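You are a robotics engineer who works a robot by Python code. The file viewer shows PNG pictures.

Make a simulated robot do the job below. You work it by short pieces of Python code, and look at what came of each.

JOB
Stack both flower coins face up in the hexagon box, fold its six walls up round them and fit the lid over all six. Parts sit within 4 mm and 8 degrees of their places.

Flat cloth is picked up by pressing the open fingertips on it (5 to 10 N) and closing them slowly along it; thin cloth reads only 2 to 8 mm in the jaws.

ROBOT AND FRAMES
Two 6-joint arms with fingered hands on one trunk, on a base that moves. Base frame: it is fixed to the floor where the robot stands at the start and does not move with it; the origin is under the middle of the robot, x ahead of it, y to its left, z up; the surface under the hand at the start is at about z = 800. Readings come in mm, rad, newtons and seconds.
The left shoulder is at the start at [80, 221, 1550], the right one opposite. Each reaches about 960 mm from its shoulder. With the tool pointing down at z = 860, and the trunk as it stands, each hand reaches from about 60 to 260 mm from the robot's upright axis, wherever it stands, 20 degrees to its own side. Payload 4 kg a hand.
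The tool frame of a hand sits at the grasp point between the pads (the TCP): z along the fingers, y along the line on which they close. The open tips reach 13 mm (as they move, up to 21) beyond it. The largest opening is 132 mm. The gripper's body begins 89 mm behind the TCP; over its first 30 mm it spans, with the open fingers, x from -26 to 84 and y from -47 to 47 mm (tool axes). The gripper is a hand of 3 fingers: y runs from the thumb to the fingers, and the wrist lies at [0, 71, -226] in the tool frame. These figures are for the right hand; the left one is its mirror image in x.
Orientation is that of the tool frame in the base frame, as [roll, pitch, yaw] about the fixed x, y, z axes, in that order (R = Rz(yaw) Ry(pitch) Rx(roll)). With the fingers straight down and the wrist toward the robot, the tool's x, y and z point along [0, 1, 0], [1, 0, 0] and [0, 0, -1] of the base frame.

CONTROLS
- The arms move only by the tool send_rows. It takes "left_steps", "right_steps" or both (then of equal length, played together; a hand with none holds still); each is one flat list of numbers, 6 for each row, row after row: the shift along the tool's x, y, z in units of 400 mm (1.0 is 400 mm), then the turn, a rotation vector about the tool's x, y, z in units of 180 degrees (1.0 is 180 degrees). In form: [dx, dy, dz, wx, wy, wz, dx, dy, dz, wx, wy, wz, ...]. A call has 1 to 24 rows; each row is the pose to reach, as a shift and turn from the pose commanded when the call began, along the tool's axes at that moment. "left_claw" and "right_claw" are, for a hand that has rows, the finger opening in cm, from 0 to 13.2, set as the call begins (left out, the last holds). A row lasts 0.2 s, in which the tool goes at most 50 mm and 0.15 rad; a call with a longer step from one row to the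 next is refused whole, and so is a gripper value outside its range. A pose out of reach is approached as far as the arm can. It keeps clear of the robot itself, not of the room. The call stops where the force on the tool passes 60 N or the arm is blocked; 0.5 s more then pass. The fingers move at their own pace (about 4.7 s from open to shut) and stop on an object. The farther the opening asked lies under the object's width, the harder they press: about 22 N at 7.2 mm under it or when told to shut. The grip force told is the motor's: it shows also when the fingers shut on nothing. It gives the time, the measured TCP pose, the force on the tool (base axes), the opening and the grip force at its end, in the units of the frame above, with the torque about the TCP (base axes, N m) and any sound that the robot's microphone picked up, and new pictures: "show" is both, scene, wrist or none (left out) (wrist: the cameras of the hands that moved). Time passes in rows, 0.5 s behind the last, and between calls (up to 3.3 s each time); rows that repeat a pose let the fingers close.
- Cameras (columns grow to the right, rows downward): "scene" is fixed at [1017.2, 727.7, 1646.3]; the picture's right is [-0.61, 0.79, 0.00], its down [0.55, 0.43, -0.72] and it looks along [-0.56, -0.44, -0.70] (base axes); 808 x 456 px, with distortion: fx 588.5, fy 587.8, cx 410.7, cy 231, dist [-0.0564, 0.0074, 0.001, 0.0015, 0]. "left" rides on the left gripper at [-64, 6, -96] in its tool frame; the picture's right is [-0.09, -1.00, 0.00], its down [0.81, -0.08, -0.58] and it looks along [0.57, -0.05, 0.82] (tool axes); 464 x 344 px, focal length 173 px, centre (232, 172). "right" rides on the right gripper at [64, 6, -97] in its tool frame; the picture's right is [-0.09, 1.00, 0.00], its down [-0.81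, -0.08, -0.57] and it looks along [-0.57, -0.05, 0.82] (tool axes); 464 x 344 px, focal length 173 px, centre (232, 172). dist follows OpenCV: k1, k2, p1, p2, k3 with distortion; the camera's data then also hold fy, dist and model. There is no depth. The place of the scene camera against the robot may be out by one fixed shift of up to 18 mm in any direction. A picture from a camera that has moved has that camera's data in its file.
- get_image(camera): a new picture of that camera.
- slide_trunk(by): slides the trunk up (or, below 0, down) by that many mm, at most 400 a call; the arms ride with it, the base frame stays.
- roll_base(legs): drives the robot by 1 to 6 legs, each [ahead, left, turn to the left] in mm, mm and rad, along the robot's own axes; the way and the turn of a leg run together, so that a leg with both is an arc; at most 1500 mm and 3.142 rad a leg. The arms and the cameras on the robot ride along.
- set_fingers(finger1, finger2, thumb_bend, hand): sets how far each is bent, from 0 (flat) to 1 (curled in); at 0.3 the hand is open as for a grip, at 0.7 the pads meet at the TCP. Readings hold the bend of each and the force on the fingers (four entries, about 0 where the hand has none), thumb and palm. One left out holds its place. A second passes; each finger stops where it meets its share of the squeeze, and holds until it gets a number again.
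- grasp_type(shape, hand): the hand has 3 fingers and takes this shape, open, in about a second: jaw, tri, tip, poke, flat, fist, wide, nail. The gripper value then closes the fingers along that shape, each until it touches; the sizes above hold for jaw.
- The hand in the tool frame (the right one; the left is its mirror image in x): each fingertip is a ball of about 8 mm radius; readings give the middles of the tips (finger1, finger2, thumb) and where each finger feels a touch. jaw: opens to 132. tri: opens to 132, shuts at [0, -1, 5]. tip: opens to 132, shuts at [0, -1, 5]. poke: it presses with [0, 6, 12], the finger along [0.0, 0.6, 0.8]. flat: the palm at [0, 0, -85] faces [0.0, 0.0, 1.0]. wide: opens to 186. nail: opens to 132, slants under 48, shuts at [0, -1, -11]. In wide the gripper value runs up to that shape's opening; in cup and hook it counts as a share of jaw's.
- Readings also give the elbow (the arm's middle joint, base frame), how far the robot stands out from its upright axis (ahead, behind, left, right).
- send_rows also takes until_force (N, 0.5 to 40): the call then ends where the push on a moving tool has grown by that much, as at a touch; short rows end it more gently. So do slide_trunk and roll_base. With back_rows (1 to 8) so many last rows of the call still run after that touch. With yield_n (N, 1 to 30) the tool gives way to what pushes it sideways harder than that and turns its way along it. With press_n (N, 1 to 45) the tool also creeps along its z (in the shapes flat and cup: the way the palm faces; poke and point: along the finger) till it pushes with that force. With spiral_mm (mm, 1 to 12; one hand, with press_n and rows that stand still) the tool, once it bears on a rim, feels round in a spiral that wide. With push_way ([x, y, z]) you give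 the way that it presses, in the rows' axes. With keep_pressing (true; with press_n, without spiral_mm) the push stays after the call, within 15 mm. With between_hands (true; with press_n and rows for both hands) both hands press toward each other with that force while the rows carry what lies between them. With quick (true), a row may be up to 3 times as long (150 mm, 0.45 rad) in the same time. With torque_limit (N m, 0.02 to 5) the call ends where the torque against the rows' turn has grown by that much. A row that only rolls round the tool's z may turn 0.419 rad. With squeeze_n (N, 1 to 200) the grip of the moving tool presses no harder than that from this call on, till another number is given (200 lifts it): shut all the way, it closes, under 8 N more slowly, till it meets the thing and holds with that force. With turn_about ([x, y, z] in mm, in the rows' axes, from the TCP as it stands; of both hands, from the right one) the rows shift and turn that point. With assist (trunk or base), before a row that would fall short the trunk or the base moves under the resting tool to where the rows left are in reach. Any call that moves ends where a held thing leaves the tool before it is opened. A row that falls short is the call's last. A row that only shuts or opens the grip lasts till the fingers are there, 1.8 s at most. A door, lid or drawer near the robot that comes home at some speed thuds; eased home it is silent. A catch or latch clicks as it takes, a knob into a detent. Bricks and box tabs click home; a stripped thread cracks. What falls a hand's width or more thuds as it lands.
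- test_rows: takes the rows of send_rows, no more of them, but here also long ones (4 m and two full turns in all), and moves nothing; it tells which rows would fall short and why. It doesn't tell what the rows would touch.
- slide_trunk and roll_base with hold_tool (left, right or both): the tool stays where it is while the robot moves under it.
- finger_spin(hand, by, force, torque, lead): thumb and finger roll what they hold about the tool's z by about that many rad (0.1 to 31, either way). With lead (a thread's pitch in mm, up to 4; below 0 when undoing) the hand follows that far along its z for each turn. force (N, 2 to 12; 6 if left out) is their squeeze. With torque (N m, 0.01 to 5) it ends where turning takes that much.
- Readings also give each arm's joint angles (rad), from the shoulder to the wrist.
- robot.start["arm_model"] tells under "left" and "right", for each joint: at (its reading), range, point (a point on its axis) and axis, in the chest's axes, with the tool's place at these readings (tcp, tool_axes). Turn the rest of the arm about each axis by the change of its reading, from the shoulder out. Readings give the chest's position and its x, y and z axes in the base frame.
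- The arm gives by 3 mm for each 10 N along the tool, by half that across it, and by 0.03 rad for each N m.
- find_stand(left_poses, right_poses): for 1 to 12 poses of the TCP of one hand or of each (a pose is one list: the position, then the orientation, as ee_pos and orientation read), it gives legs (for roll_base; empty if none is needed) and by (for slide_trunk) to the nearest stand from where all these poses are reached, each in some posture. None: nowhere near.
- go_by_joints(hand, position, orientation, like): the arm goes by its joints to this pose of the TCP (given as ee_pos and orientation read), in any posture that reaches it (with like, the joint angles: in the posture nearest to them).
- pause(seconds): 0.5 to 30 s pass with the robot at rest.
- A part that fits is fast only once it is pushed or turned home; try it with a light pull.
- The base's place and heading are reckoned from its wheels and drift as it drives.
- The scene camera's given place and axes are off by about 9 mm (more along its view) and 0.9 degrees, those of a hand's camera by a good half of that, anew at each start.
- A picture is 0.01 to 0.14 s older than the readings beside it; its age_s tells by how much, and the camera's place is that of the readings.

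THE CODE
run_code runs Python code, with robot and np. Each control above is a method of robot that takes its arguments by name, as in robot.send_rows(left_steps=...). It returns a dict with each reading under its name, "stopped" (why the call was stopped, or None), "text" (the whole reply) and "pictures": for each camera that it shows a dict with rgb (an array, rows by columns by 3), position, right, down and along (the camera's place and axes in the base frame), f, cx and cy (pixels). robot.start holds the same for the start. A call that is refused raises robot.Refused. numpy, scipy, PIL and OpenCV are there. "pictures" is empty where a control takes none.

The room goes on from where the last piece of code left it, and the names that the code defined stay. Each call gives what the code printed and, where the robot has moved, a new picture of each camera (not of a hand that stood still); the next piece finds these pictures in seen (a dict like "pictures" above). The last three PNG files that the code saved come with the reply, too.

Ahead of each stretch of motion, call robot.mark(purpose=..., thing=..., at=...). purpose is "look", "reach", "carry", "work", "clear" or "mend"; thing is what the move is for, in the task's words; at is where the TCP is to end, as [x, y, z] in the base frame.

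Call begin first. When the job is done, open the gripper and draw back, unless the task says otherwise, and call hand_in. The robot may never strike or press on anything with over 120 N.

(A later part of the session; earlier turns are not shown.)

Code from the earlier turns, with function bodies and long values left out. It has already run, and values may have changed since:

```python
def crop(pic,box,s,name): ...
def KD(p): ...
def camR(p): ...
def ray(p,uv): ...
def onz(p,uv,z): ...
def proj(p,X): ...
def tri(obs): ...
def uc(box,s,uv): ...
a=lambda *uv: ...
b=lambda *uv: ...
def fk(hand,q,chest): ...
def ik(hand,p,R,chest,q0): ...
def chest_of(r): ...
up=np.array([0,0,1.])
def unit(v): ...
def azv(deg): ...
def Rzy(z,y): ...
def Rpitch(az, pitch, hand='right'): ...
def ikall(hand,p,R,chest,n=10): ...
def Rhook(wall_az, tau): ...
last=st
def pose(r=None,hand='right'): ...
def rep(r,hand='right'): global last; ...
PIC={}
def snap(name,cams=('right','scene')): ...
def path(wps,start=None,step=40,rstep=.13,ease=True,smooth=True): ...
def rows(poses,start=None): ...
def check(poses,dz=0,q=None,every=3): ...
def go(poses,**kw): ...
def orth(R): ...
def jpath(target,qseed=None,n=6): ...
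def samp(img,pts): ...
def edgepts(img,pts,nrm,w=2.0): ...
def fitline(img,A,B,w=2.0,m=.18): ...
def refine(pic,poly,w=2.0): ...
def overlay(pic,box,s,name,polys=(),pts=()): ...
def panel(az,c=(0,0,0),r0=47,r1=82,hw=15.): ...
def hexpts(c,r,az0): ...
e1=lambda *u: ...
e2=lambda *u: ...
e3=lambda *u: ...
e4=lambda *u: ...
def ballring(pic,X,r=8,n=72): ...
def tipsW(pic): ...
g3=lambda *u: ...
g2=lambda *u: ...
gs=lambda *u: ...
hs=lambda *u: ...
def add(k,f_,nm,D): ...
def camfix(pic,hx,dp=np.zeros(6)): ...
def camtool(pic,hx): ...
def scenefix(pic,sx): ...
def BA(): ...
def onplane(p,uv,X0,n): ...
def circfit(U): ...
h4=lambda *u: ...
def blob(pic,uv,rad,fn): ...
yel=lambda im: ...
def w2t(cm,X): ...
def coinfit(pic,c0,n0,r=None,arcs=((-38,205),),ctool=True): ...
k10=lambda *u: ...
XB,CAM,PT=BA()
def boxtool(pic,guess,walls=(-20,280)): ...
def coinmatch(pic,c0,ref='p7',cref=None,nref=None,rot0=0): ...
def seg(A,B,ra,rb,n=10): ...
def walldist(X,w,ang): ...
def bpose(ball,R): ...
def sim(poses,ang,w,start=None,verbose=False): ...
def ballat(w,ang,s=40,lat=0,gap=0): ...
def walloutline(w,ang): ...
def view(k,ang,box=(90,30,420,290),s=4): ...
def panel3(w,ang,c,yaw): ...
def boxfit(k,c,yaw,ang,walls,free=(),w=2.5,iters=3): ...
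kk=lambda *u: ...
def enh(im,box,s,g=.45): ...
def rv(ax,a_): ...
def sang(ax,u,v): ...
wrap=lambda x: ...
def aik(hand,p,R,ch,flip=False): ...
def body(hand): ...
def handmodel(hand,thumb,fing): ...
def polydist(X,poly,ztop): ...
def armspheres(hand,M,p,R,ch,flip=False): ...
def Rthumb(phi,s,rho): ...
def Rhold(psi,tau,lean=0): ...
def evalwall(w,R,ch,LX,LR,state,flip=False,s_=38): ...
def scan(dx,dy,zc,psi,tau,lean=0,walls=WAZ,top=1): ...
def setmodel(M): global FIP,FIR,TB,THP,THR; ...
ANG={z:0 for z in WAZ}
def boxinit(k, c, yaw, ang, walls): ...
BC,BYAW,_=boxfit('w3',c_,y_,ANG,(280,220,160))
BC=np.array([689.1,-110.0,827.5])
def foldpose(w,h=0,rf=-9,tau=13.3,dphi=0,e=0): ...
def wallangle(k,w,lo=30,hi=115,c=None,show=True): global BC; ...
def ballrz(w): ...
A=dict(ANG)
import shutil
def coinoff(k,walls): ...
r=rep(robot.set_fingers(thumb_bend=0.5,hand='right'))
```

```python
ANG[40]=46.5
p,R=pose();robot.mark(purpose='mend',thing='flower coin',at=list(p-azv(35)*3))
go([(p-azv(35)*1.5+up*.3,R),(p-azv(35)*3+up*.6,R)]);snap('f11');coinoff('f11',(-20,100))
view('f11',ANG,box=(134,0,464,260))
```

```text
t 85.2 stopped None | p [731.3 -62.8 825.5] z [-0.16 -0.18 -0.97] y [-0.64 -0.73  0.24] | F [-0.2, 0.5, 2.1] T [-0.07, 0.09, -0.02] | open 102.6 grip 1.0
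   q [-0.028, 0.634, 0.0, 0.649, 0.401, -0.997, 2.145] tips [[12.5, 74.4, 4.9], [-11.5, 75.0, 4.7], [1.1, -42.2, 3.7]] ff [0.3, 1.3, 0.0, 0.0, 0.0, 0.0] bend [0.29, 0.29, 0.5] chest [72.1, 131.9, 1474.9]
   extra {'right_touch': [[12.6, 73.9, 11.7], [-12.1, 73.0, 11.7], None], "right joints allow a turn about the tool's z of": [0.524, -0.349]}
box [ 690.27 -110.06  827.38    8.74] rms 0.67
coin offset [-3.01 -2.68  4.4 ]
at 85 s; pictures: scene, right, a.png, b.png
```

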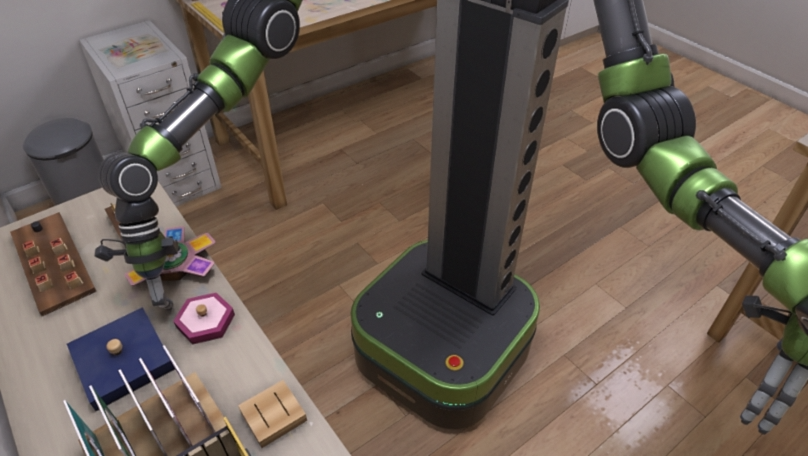

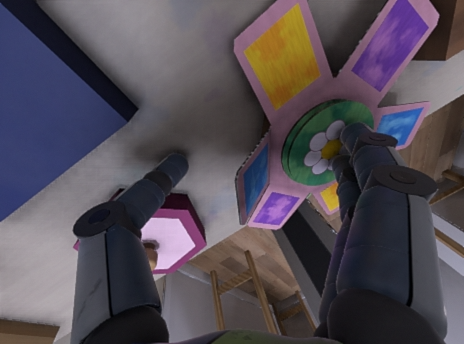

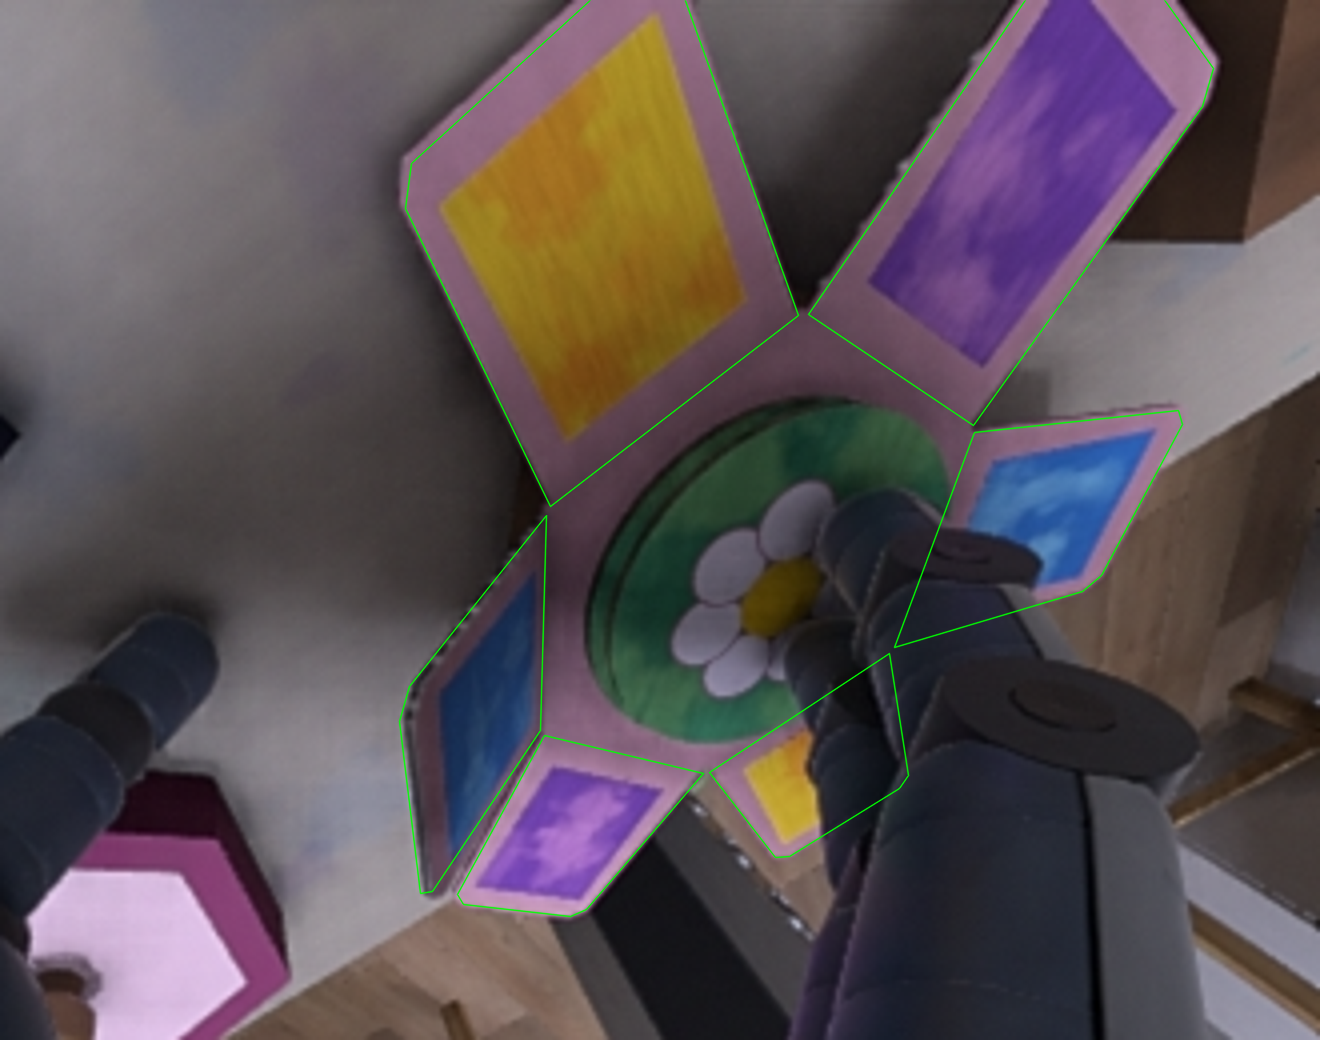

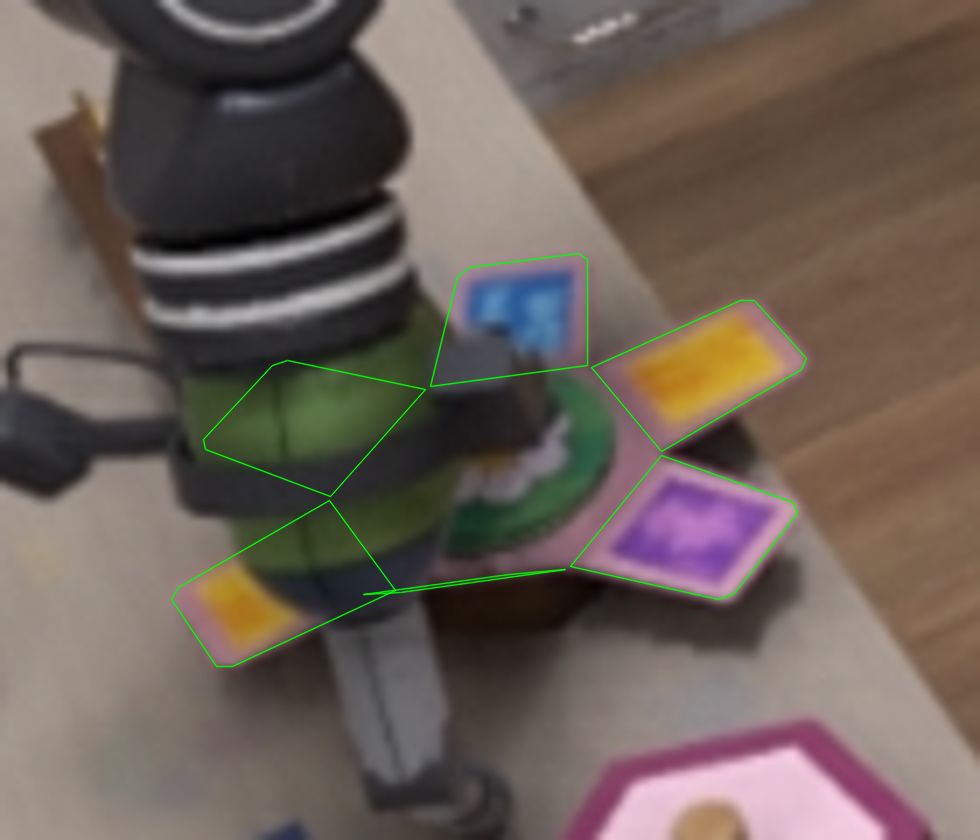

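```python
p,R=pose();robot.mark(purpose='mend',thing='flower coin',at=list(p+azv(42)*4))
go([(p+azv(42)*2,R),(p+azv(42)*4.2,R)]);snap('f12');coinoff('f12',(-20,100))
view('f12',ANG,box=(134,0,464,260))
```

```text
t 85.8 stopped stopped in row 1 (right hand): the held thing left the tool; the commanded pose is now the measured one | p [731.3 -63.3 824.8] z [-0.15 -0.17 -0.97] y [-0.64 -0.73  0.23] | F [-1.2, -1.1, 2.6] T [-0.13, 0.11, 0.01] | open 103.5 grip 1.1
   q [-0.026, 0.637, 0.0, 0.641, 0.407, -0.99, 2.14] tips [[12.1, 75.9, 4.5], [-11.8, 75.0, 3.5], [1.1, -42.2, 3.7]] ff [0.9, 1.5, 0.0, 0.1, 0.1, 0.1] bend [0.28, 0.3, 0.5] chest [71.6, 131.6, 1475.1]
   extra {'right_touch': [[12.5, 74.4, 10.5], [-11.5, 72.4, 11.3], None], "right joints allow a turn about the tool's z of": [0.524, -0.175], 'stopped in row 1 (right hand)': 'the held thing left the tool; the commanded pose is now the measured one'}
box [ 690.6  -109.83  827.02    8.76] rms 0.68
coin offset [-3.81 -3.93  4.4 ]
at 86 s; pictures: scene, a.png, b.png
```

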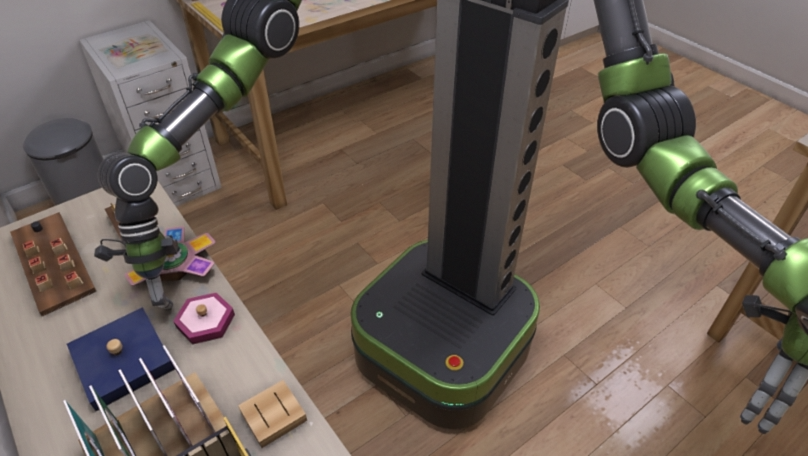

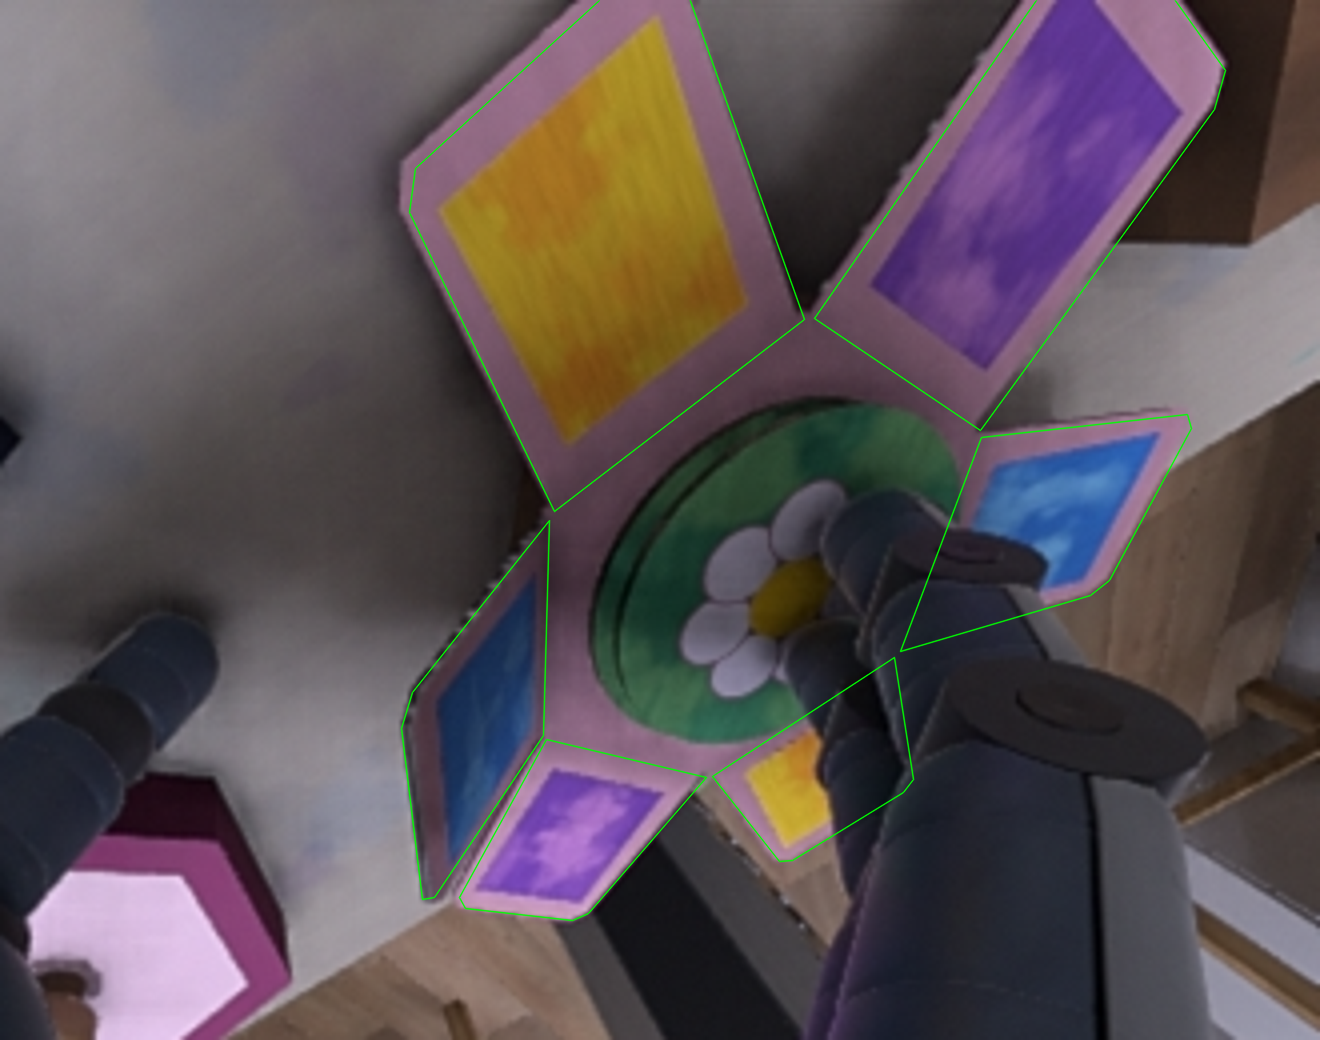

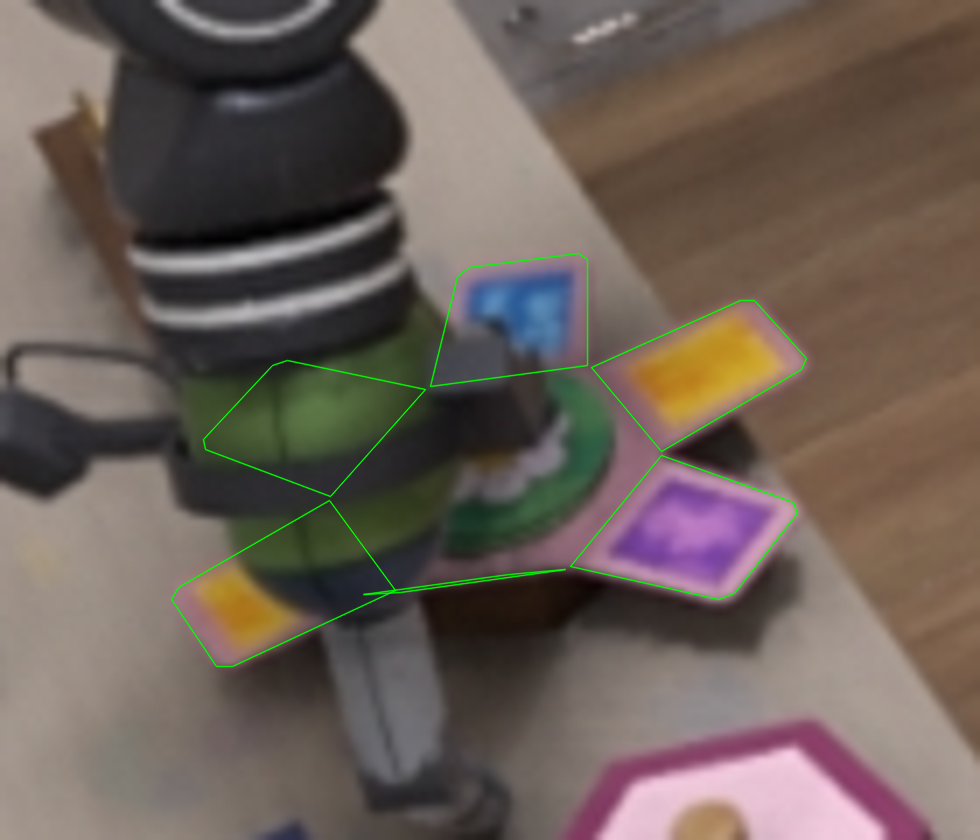

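```python
p,R=pose()
go([(p+azv(46)*2.5,R),(p+azv(46)*5.3,R)]);snap('f13');coinoff('f13',(-20,100))
view('f13',ANG,box=(134,0,464,260))
```

```text
t 86.9 stopped None | p [734.5 -58.3 824.7] z [-0.16 -0.18 -0.97] y [-0.64 -0.73  0.24] | F [0.4, 0.5, 0.6] T [-0.05, 0.01, 0.02] | open 103.3 grip 0.0
   q [-0.035, 0.67, 0.0, 0.585, 0.403, -0.969, 2.143] tips [[11.9, 75.1, 5.1], [-11.7, 77.0, 3.9], [1.1, -42.2, 3.7]] ff [0.5, 0.0, 0.0, 0.0, 0.0, 0.0] bend [0.29, 0.27, 0.5] chest [72.1, 131.7, 1474.9]
   extra {'right_touch': [[11.3, 74.3, 12.1], None, None], "right joints allow a turn about the tool's z of": [0.524, -0.175]}
box [ 689.21 -109.56  826.53    8.71] rms 0.79
coin offset [-0.92 -0.47  4.4 ]
at 87 s; pictures: scene, right, a.png, b.png
```

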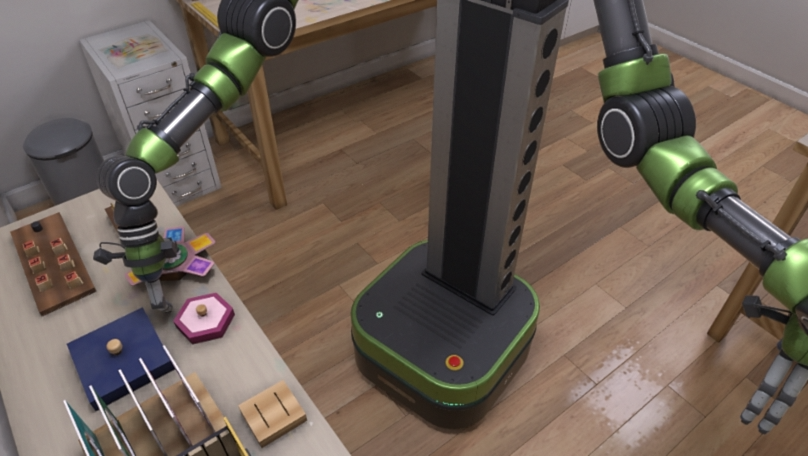

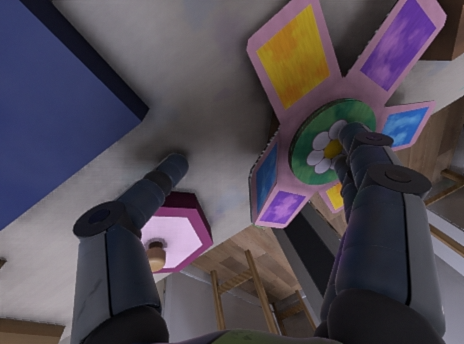

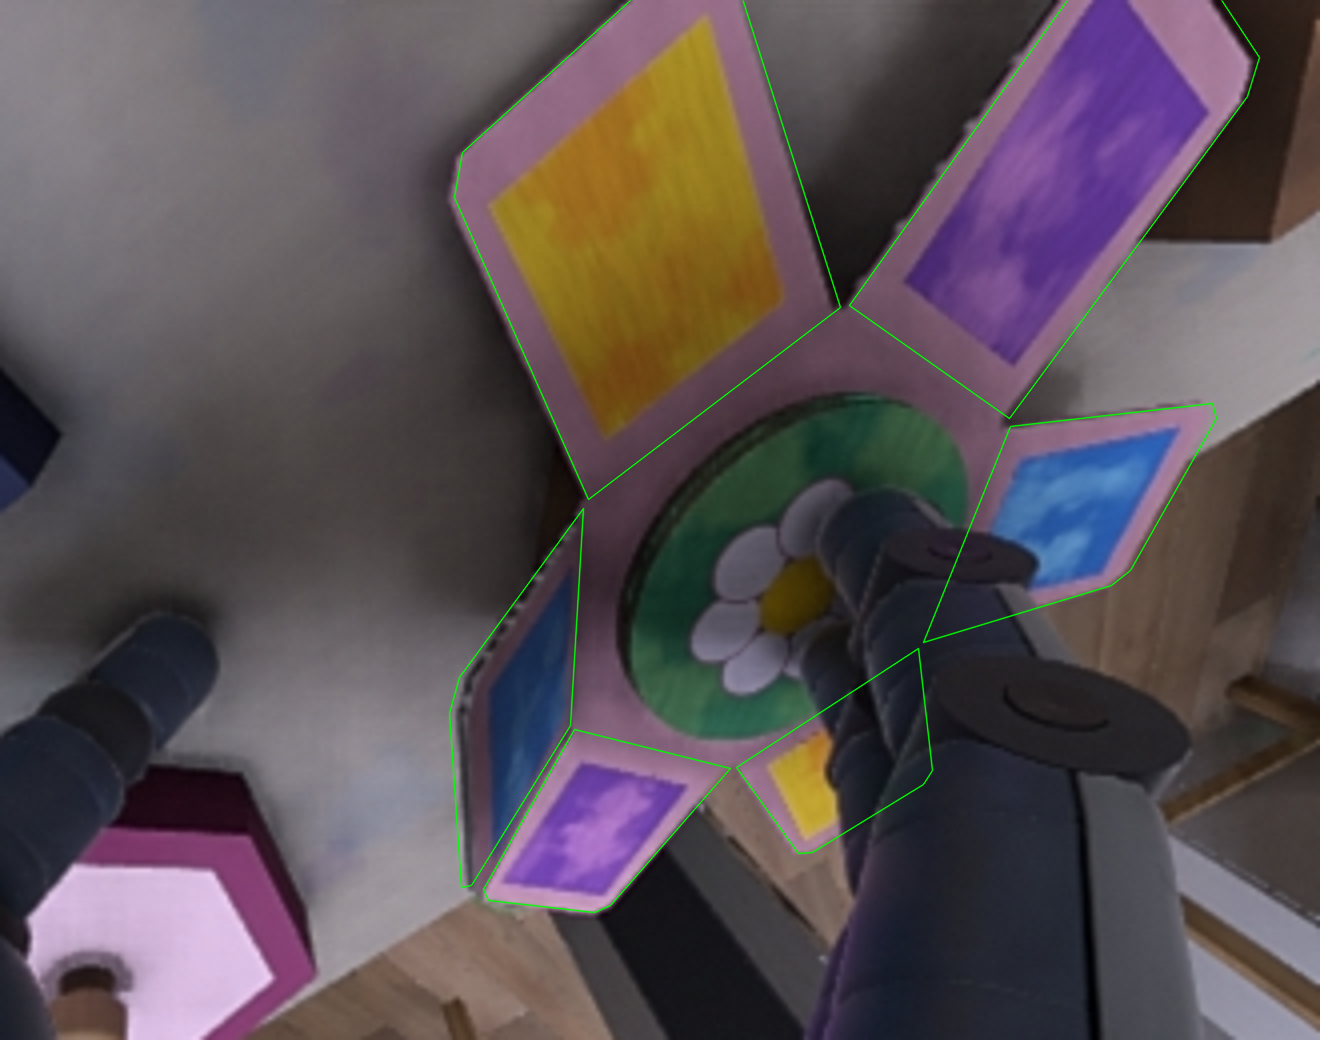

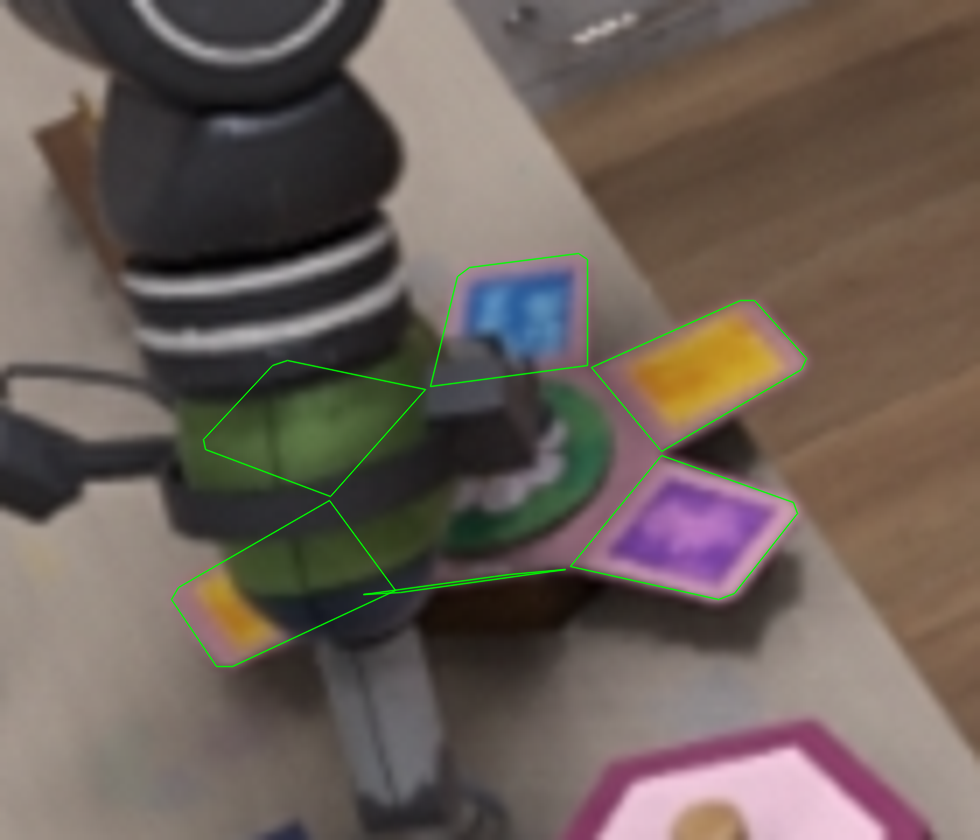

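```python
BC=np.array([689.6,-109.7,826.8]);BYAW=8.75
def towall(w0,w1,h=25,**kw):
    p,R=pose();wp=[(p+up*h*.8,R)]+[foldpose(w0+(w1-w0)*s,h,**kw) for s in (.25,.5,.75)]+[foldpose(w1,h*.8,**kw),foldpose(w1,3,**kw)]
    return path(wp,step=16,rstep=.135)
pl=towall(40,100);t=robot.test_rows(right_steps=rows(pl))['text'];print(len(pl),t)
if 'fall short' not in t:
    robot.mark(purpose='reach',thing='box wall',at=list(foldpose(100)[0]))
    go(pl);snap('g1');coinoff('g1',(100,160));p,R=pose();print([(p+R@np.array(t)-BC) for t in last['right_fingertips']]);view('g1',ANG,box=(134,0,464,260))
```

```text
12 every row is in reach
right fingertips at the last pose, as now bent (base frame): [[704.0, -117.0, 843.0], [682.0, -126.0, 844.0], [656.0, -12.0, 816.0]]
t 89.8 stopped None | p [667.3 -51.3 829.3] z [ 0.08 -0.21 -0.97] y [ 0.31 -0.92  0.22] | F [0.0, -0.7, 0.0] T [-0.02, 0.02, 0.0] | open 102.5 grip 0.0
   q [-0.044, 0.422, 0.0, 1.016, 0.454, -1.573, 1.25] tips [[11.9, 75.1, 5.1], [-12.3, 73.9, 4.8], [1.1, -42.2, 3.7]] ff [0.1, 0.0, 0.0, 0.0, 0.0, 0.0] bend [0.29, 0.3, 0.5] chest [72.0, 131.7, 1475.0]
   extra {"right joints allow a turn about the tool's z of": [1.571, -4.363]}
box [ 688.79 -109.81  827.63    8.75] rms 0.62
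coin offset [-1.01 -1.16  4.4 ]
[array([12.81, -8.16, 14.51]), array([-10.5 , -14.79,  14.31]), array([-34.13,  96.93, -10.58])]
at 90 s; pictures: scene, right, a.png, b.png
```

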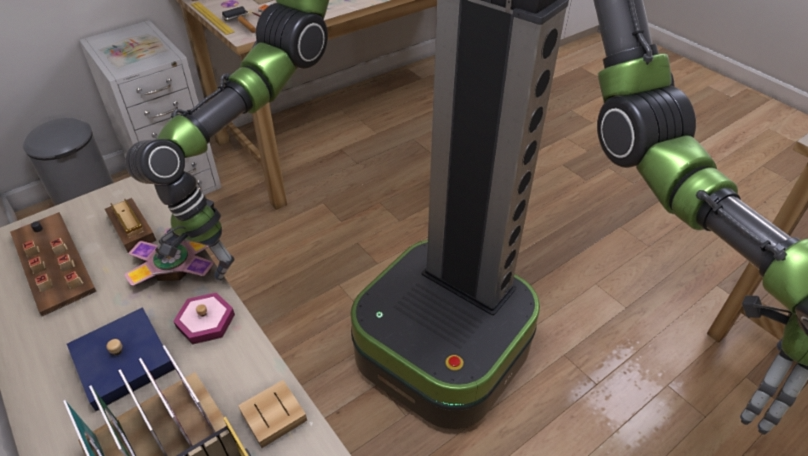

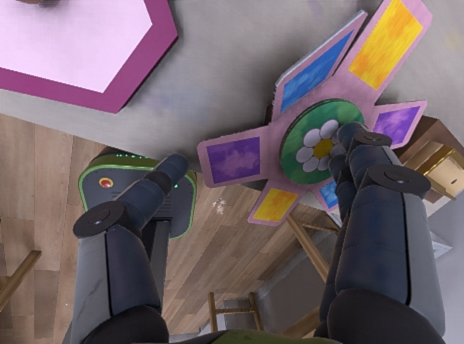

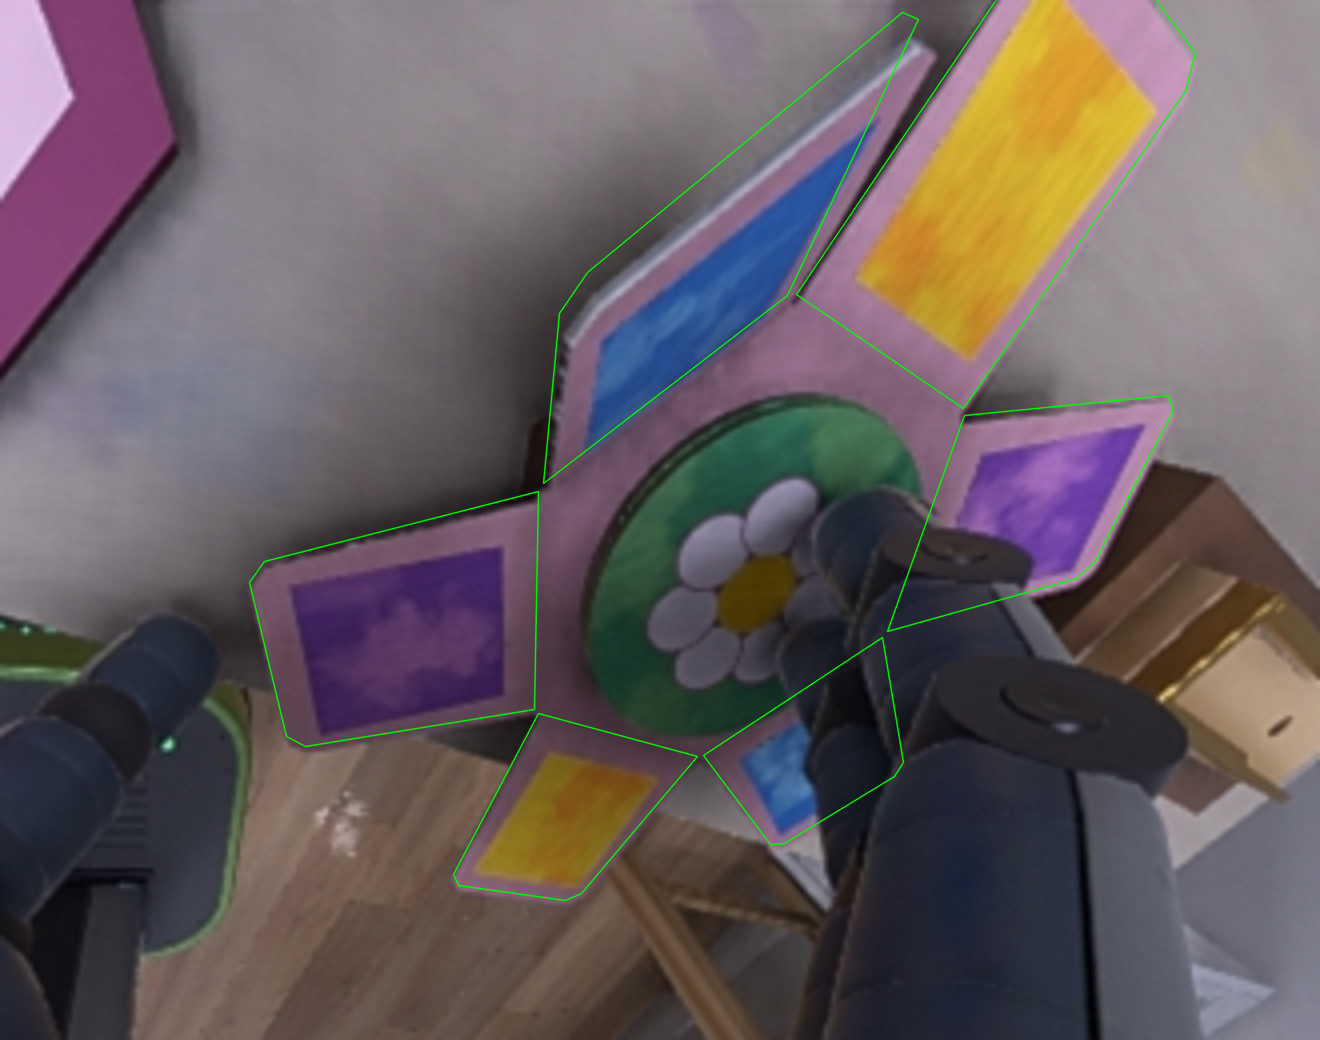

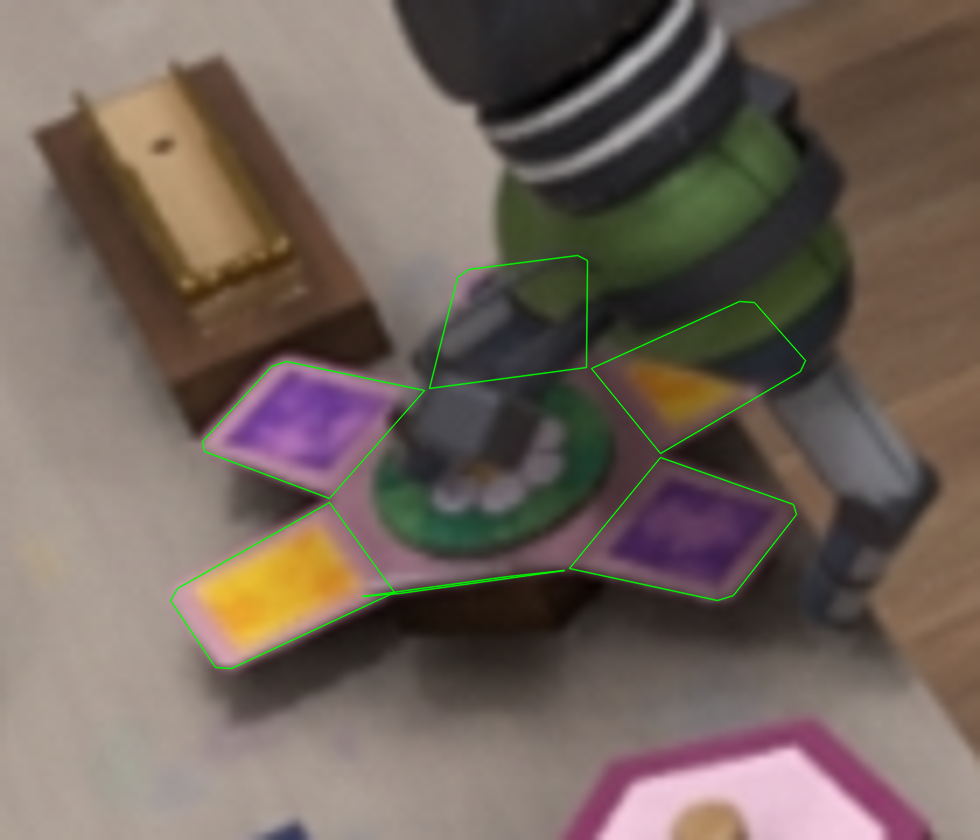

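```python
def pin(n=5,f=3.5):
    p,R=pose();return go([(p,R)]*n,press_n=f,push_way=[float(v) for v in R.T@-up])
robot.mark(purpose='work',thing='box wall',at=list(foldpose(100)[0]))
pin();ff=last['right_finger forces']
if ff[0]+ff[1]>2:
    rep(robot.set_fingers(thumb_bend=1.0,hand='right'));snap('g2');ballrz(100);wallangle('g2',100,hi=130)
    rep(robot.pause(seconds=2));snap('g3');ballrz(100);wallangle('g3',100,hi=130)
    view('g3',{100:wallangle('g3',100,hi=130)},box=(134,0,464,260));shutil.copy('a.png','c.png')
    rep(robot.set_fingers(thumb_bend=0.5,hand='right'));snap('g4');ANG[100]=wallangle('g4',100,lo=10);coinoff('g4',(160,280));view('g4',ANG,box=(134,0,464,260))
```

```text
t 91.5 stopped None | p [668.8 -50.2 826.1] z [ 0.09 -0.22 -0.97] y [ 0.31 -0.92  0.23] | F [1.2, 1.2, 4.7] T [-0.26, -0.05, -0.05] | open 101.8 grip 2.2
   q [-0.047, 0.428, 0.0, 0.997, 0.447, -1.553, 1.246] tips [[12.5, 74.3, 5.5], [-12.3, 73.9, 4.8], [1.1, -42.2, 3.7]] ff [1.5, 2.5, 0.0, 0.0, 0.0, 0.1] bend [0.3, 0.3, 0.5] chest [71.6, 133.0, 1476.0]
   extra {'left_mean force': [0.02, 0.03, 0.1], 'right_mean force': [0.05, -0.09, 1.48], 'right_touch': [[10.7, 72.1, 12.3], [-12.4, 73.6, 11.2], None], "right joints allow a turn about the tool's z of": [1.571, -2.094]}
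t 92.8 stopped None | p [669.  -50.5 826.4] z [ 0.09 -0.22 -0.97] y [ 0.31 -0.92  0.24] | F [0.5, -0.6, 5.8] T [-0.41, -0.12, -0.02] | open 47.9 grip 3.6
   q [-0.047, 0.426, 0.0, 1.0, 0.443, -1.553, 1.248] tips [[12.8, 72.1, 6.4], [-12.0, 73.4, 7.2], [0.2, 17.9, -23.6]] ff [2.0, 4.0, 0.1, 0.1, 0.4, 0.0] bend [0.31, 0.3, 1.0] chest [71.3, 133.1, 1476.0]
   extra {'left_mean force': [-0.01, 0.01, 0.14], 'right_mean force': [0.25, 0.13, 3.93], 'right_touch': [[10.9, 70.1, 11.9], [-12.5, 71.9, 12.6], [-0.6, 26.1, -21.2]]}
ball r,z 50.9 27.6 -> angle 83.5
wall 100 angle 83.5 score 1.94 1.04
t 95.0 stopped None | p [668.7 -48.6 824.1] z [ 0.09 -0.22 -0.97] y [ 0.31 -0.92  0.23] | F [-0.1, 0.8, 2.6] T [-0.15, -0.07, -0.02] | open 43.3 grip 0.7
   q [-0.047, 0.429, 0.0, 0.993, 0.447, -1.552, 1.246] tips [[12.2, 75.1, 3.9], [-11.8, 76.2, 3.7], [0.4, 26.6, -25.4]] ff [1.0, 1.1, 0.0, 0.0, 0.2, 0.0] bend [0.29, 0.28, 1.0] chest [71.6, 133.0, 1475.9]
   extra {'left_mean force': [-0.04, 0.18, -0.22], 'right_mean force': [-0.02, -0.81, 3.5], 'right_touch': [[11.5, 74.0, 11.7], [-12.5, 74.5, 11.5], None]}
ball r,z 44.7 29.0 -> angle 96.1
wall 100 angle 97.5 score 1.84 0.98
wall 100 angle 97.5 score 1.84 0.98
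t 96.5 stopped None | p [668.5 -48.3 824.1] z [ 0.08 -0.22 -0.97] y [ 0.31 -0.92  0.23] | F [0.1, 1.1, 2.9] T [-0.19, -0.03, -0.01] | open 97.1 grip 1.5
   q [-0.047, 0.429, 0.0, 0.991, 0.449, -1.552, 1.246] tips [[12.2, 76.3, 4.1], [-12.2, 75.6, 6.1], [-0.3, -34.6, 4.0]] ff [0.2, 2.5, 0.0, 0.0, 0.0, 0.2] bend [0.28, 0.28, 0.55] chest [71.5, 133.3, 1475.9]
   extra {'left_mean force': [0.21, 0.1, 0.12], 'right_mean force': [0.12, 0.07, 3.85], 'right_touch': [None, [-12.1, 74.9, 10.7], None]}
wall 100 angle 55.5 score 1.8 0.88
box [ 690.21 -112.24  826.76    9.36] rms 4.52
coin offset [-0.76 -2.28  4.4 ]
at 96 s; pictures: scene, right, c.png, a.png, b.png
```

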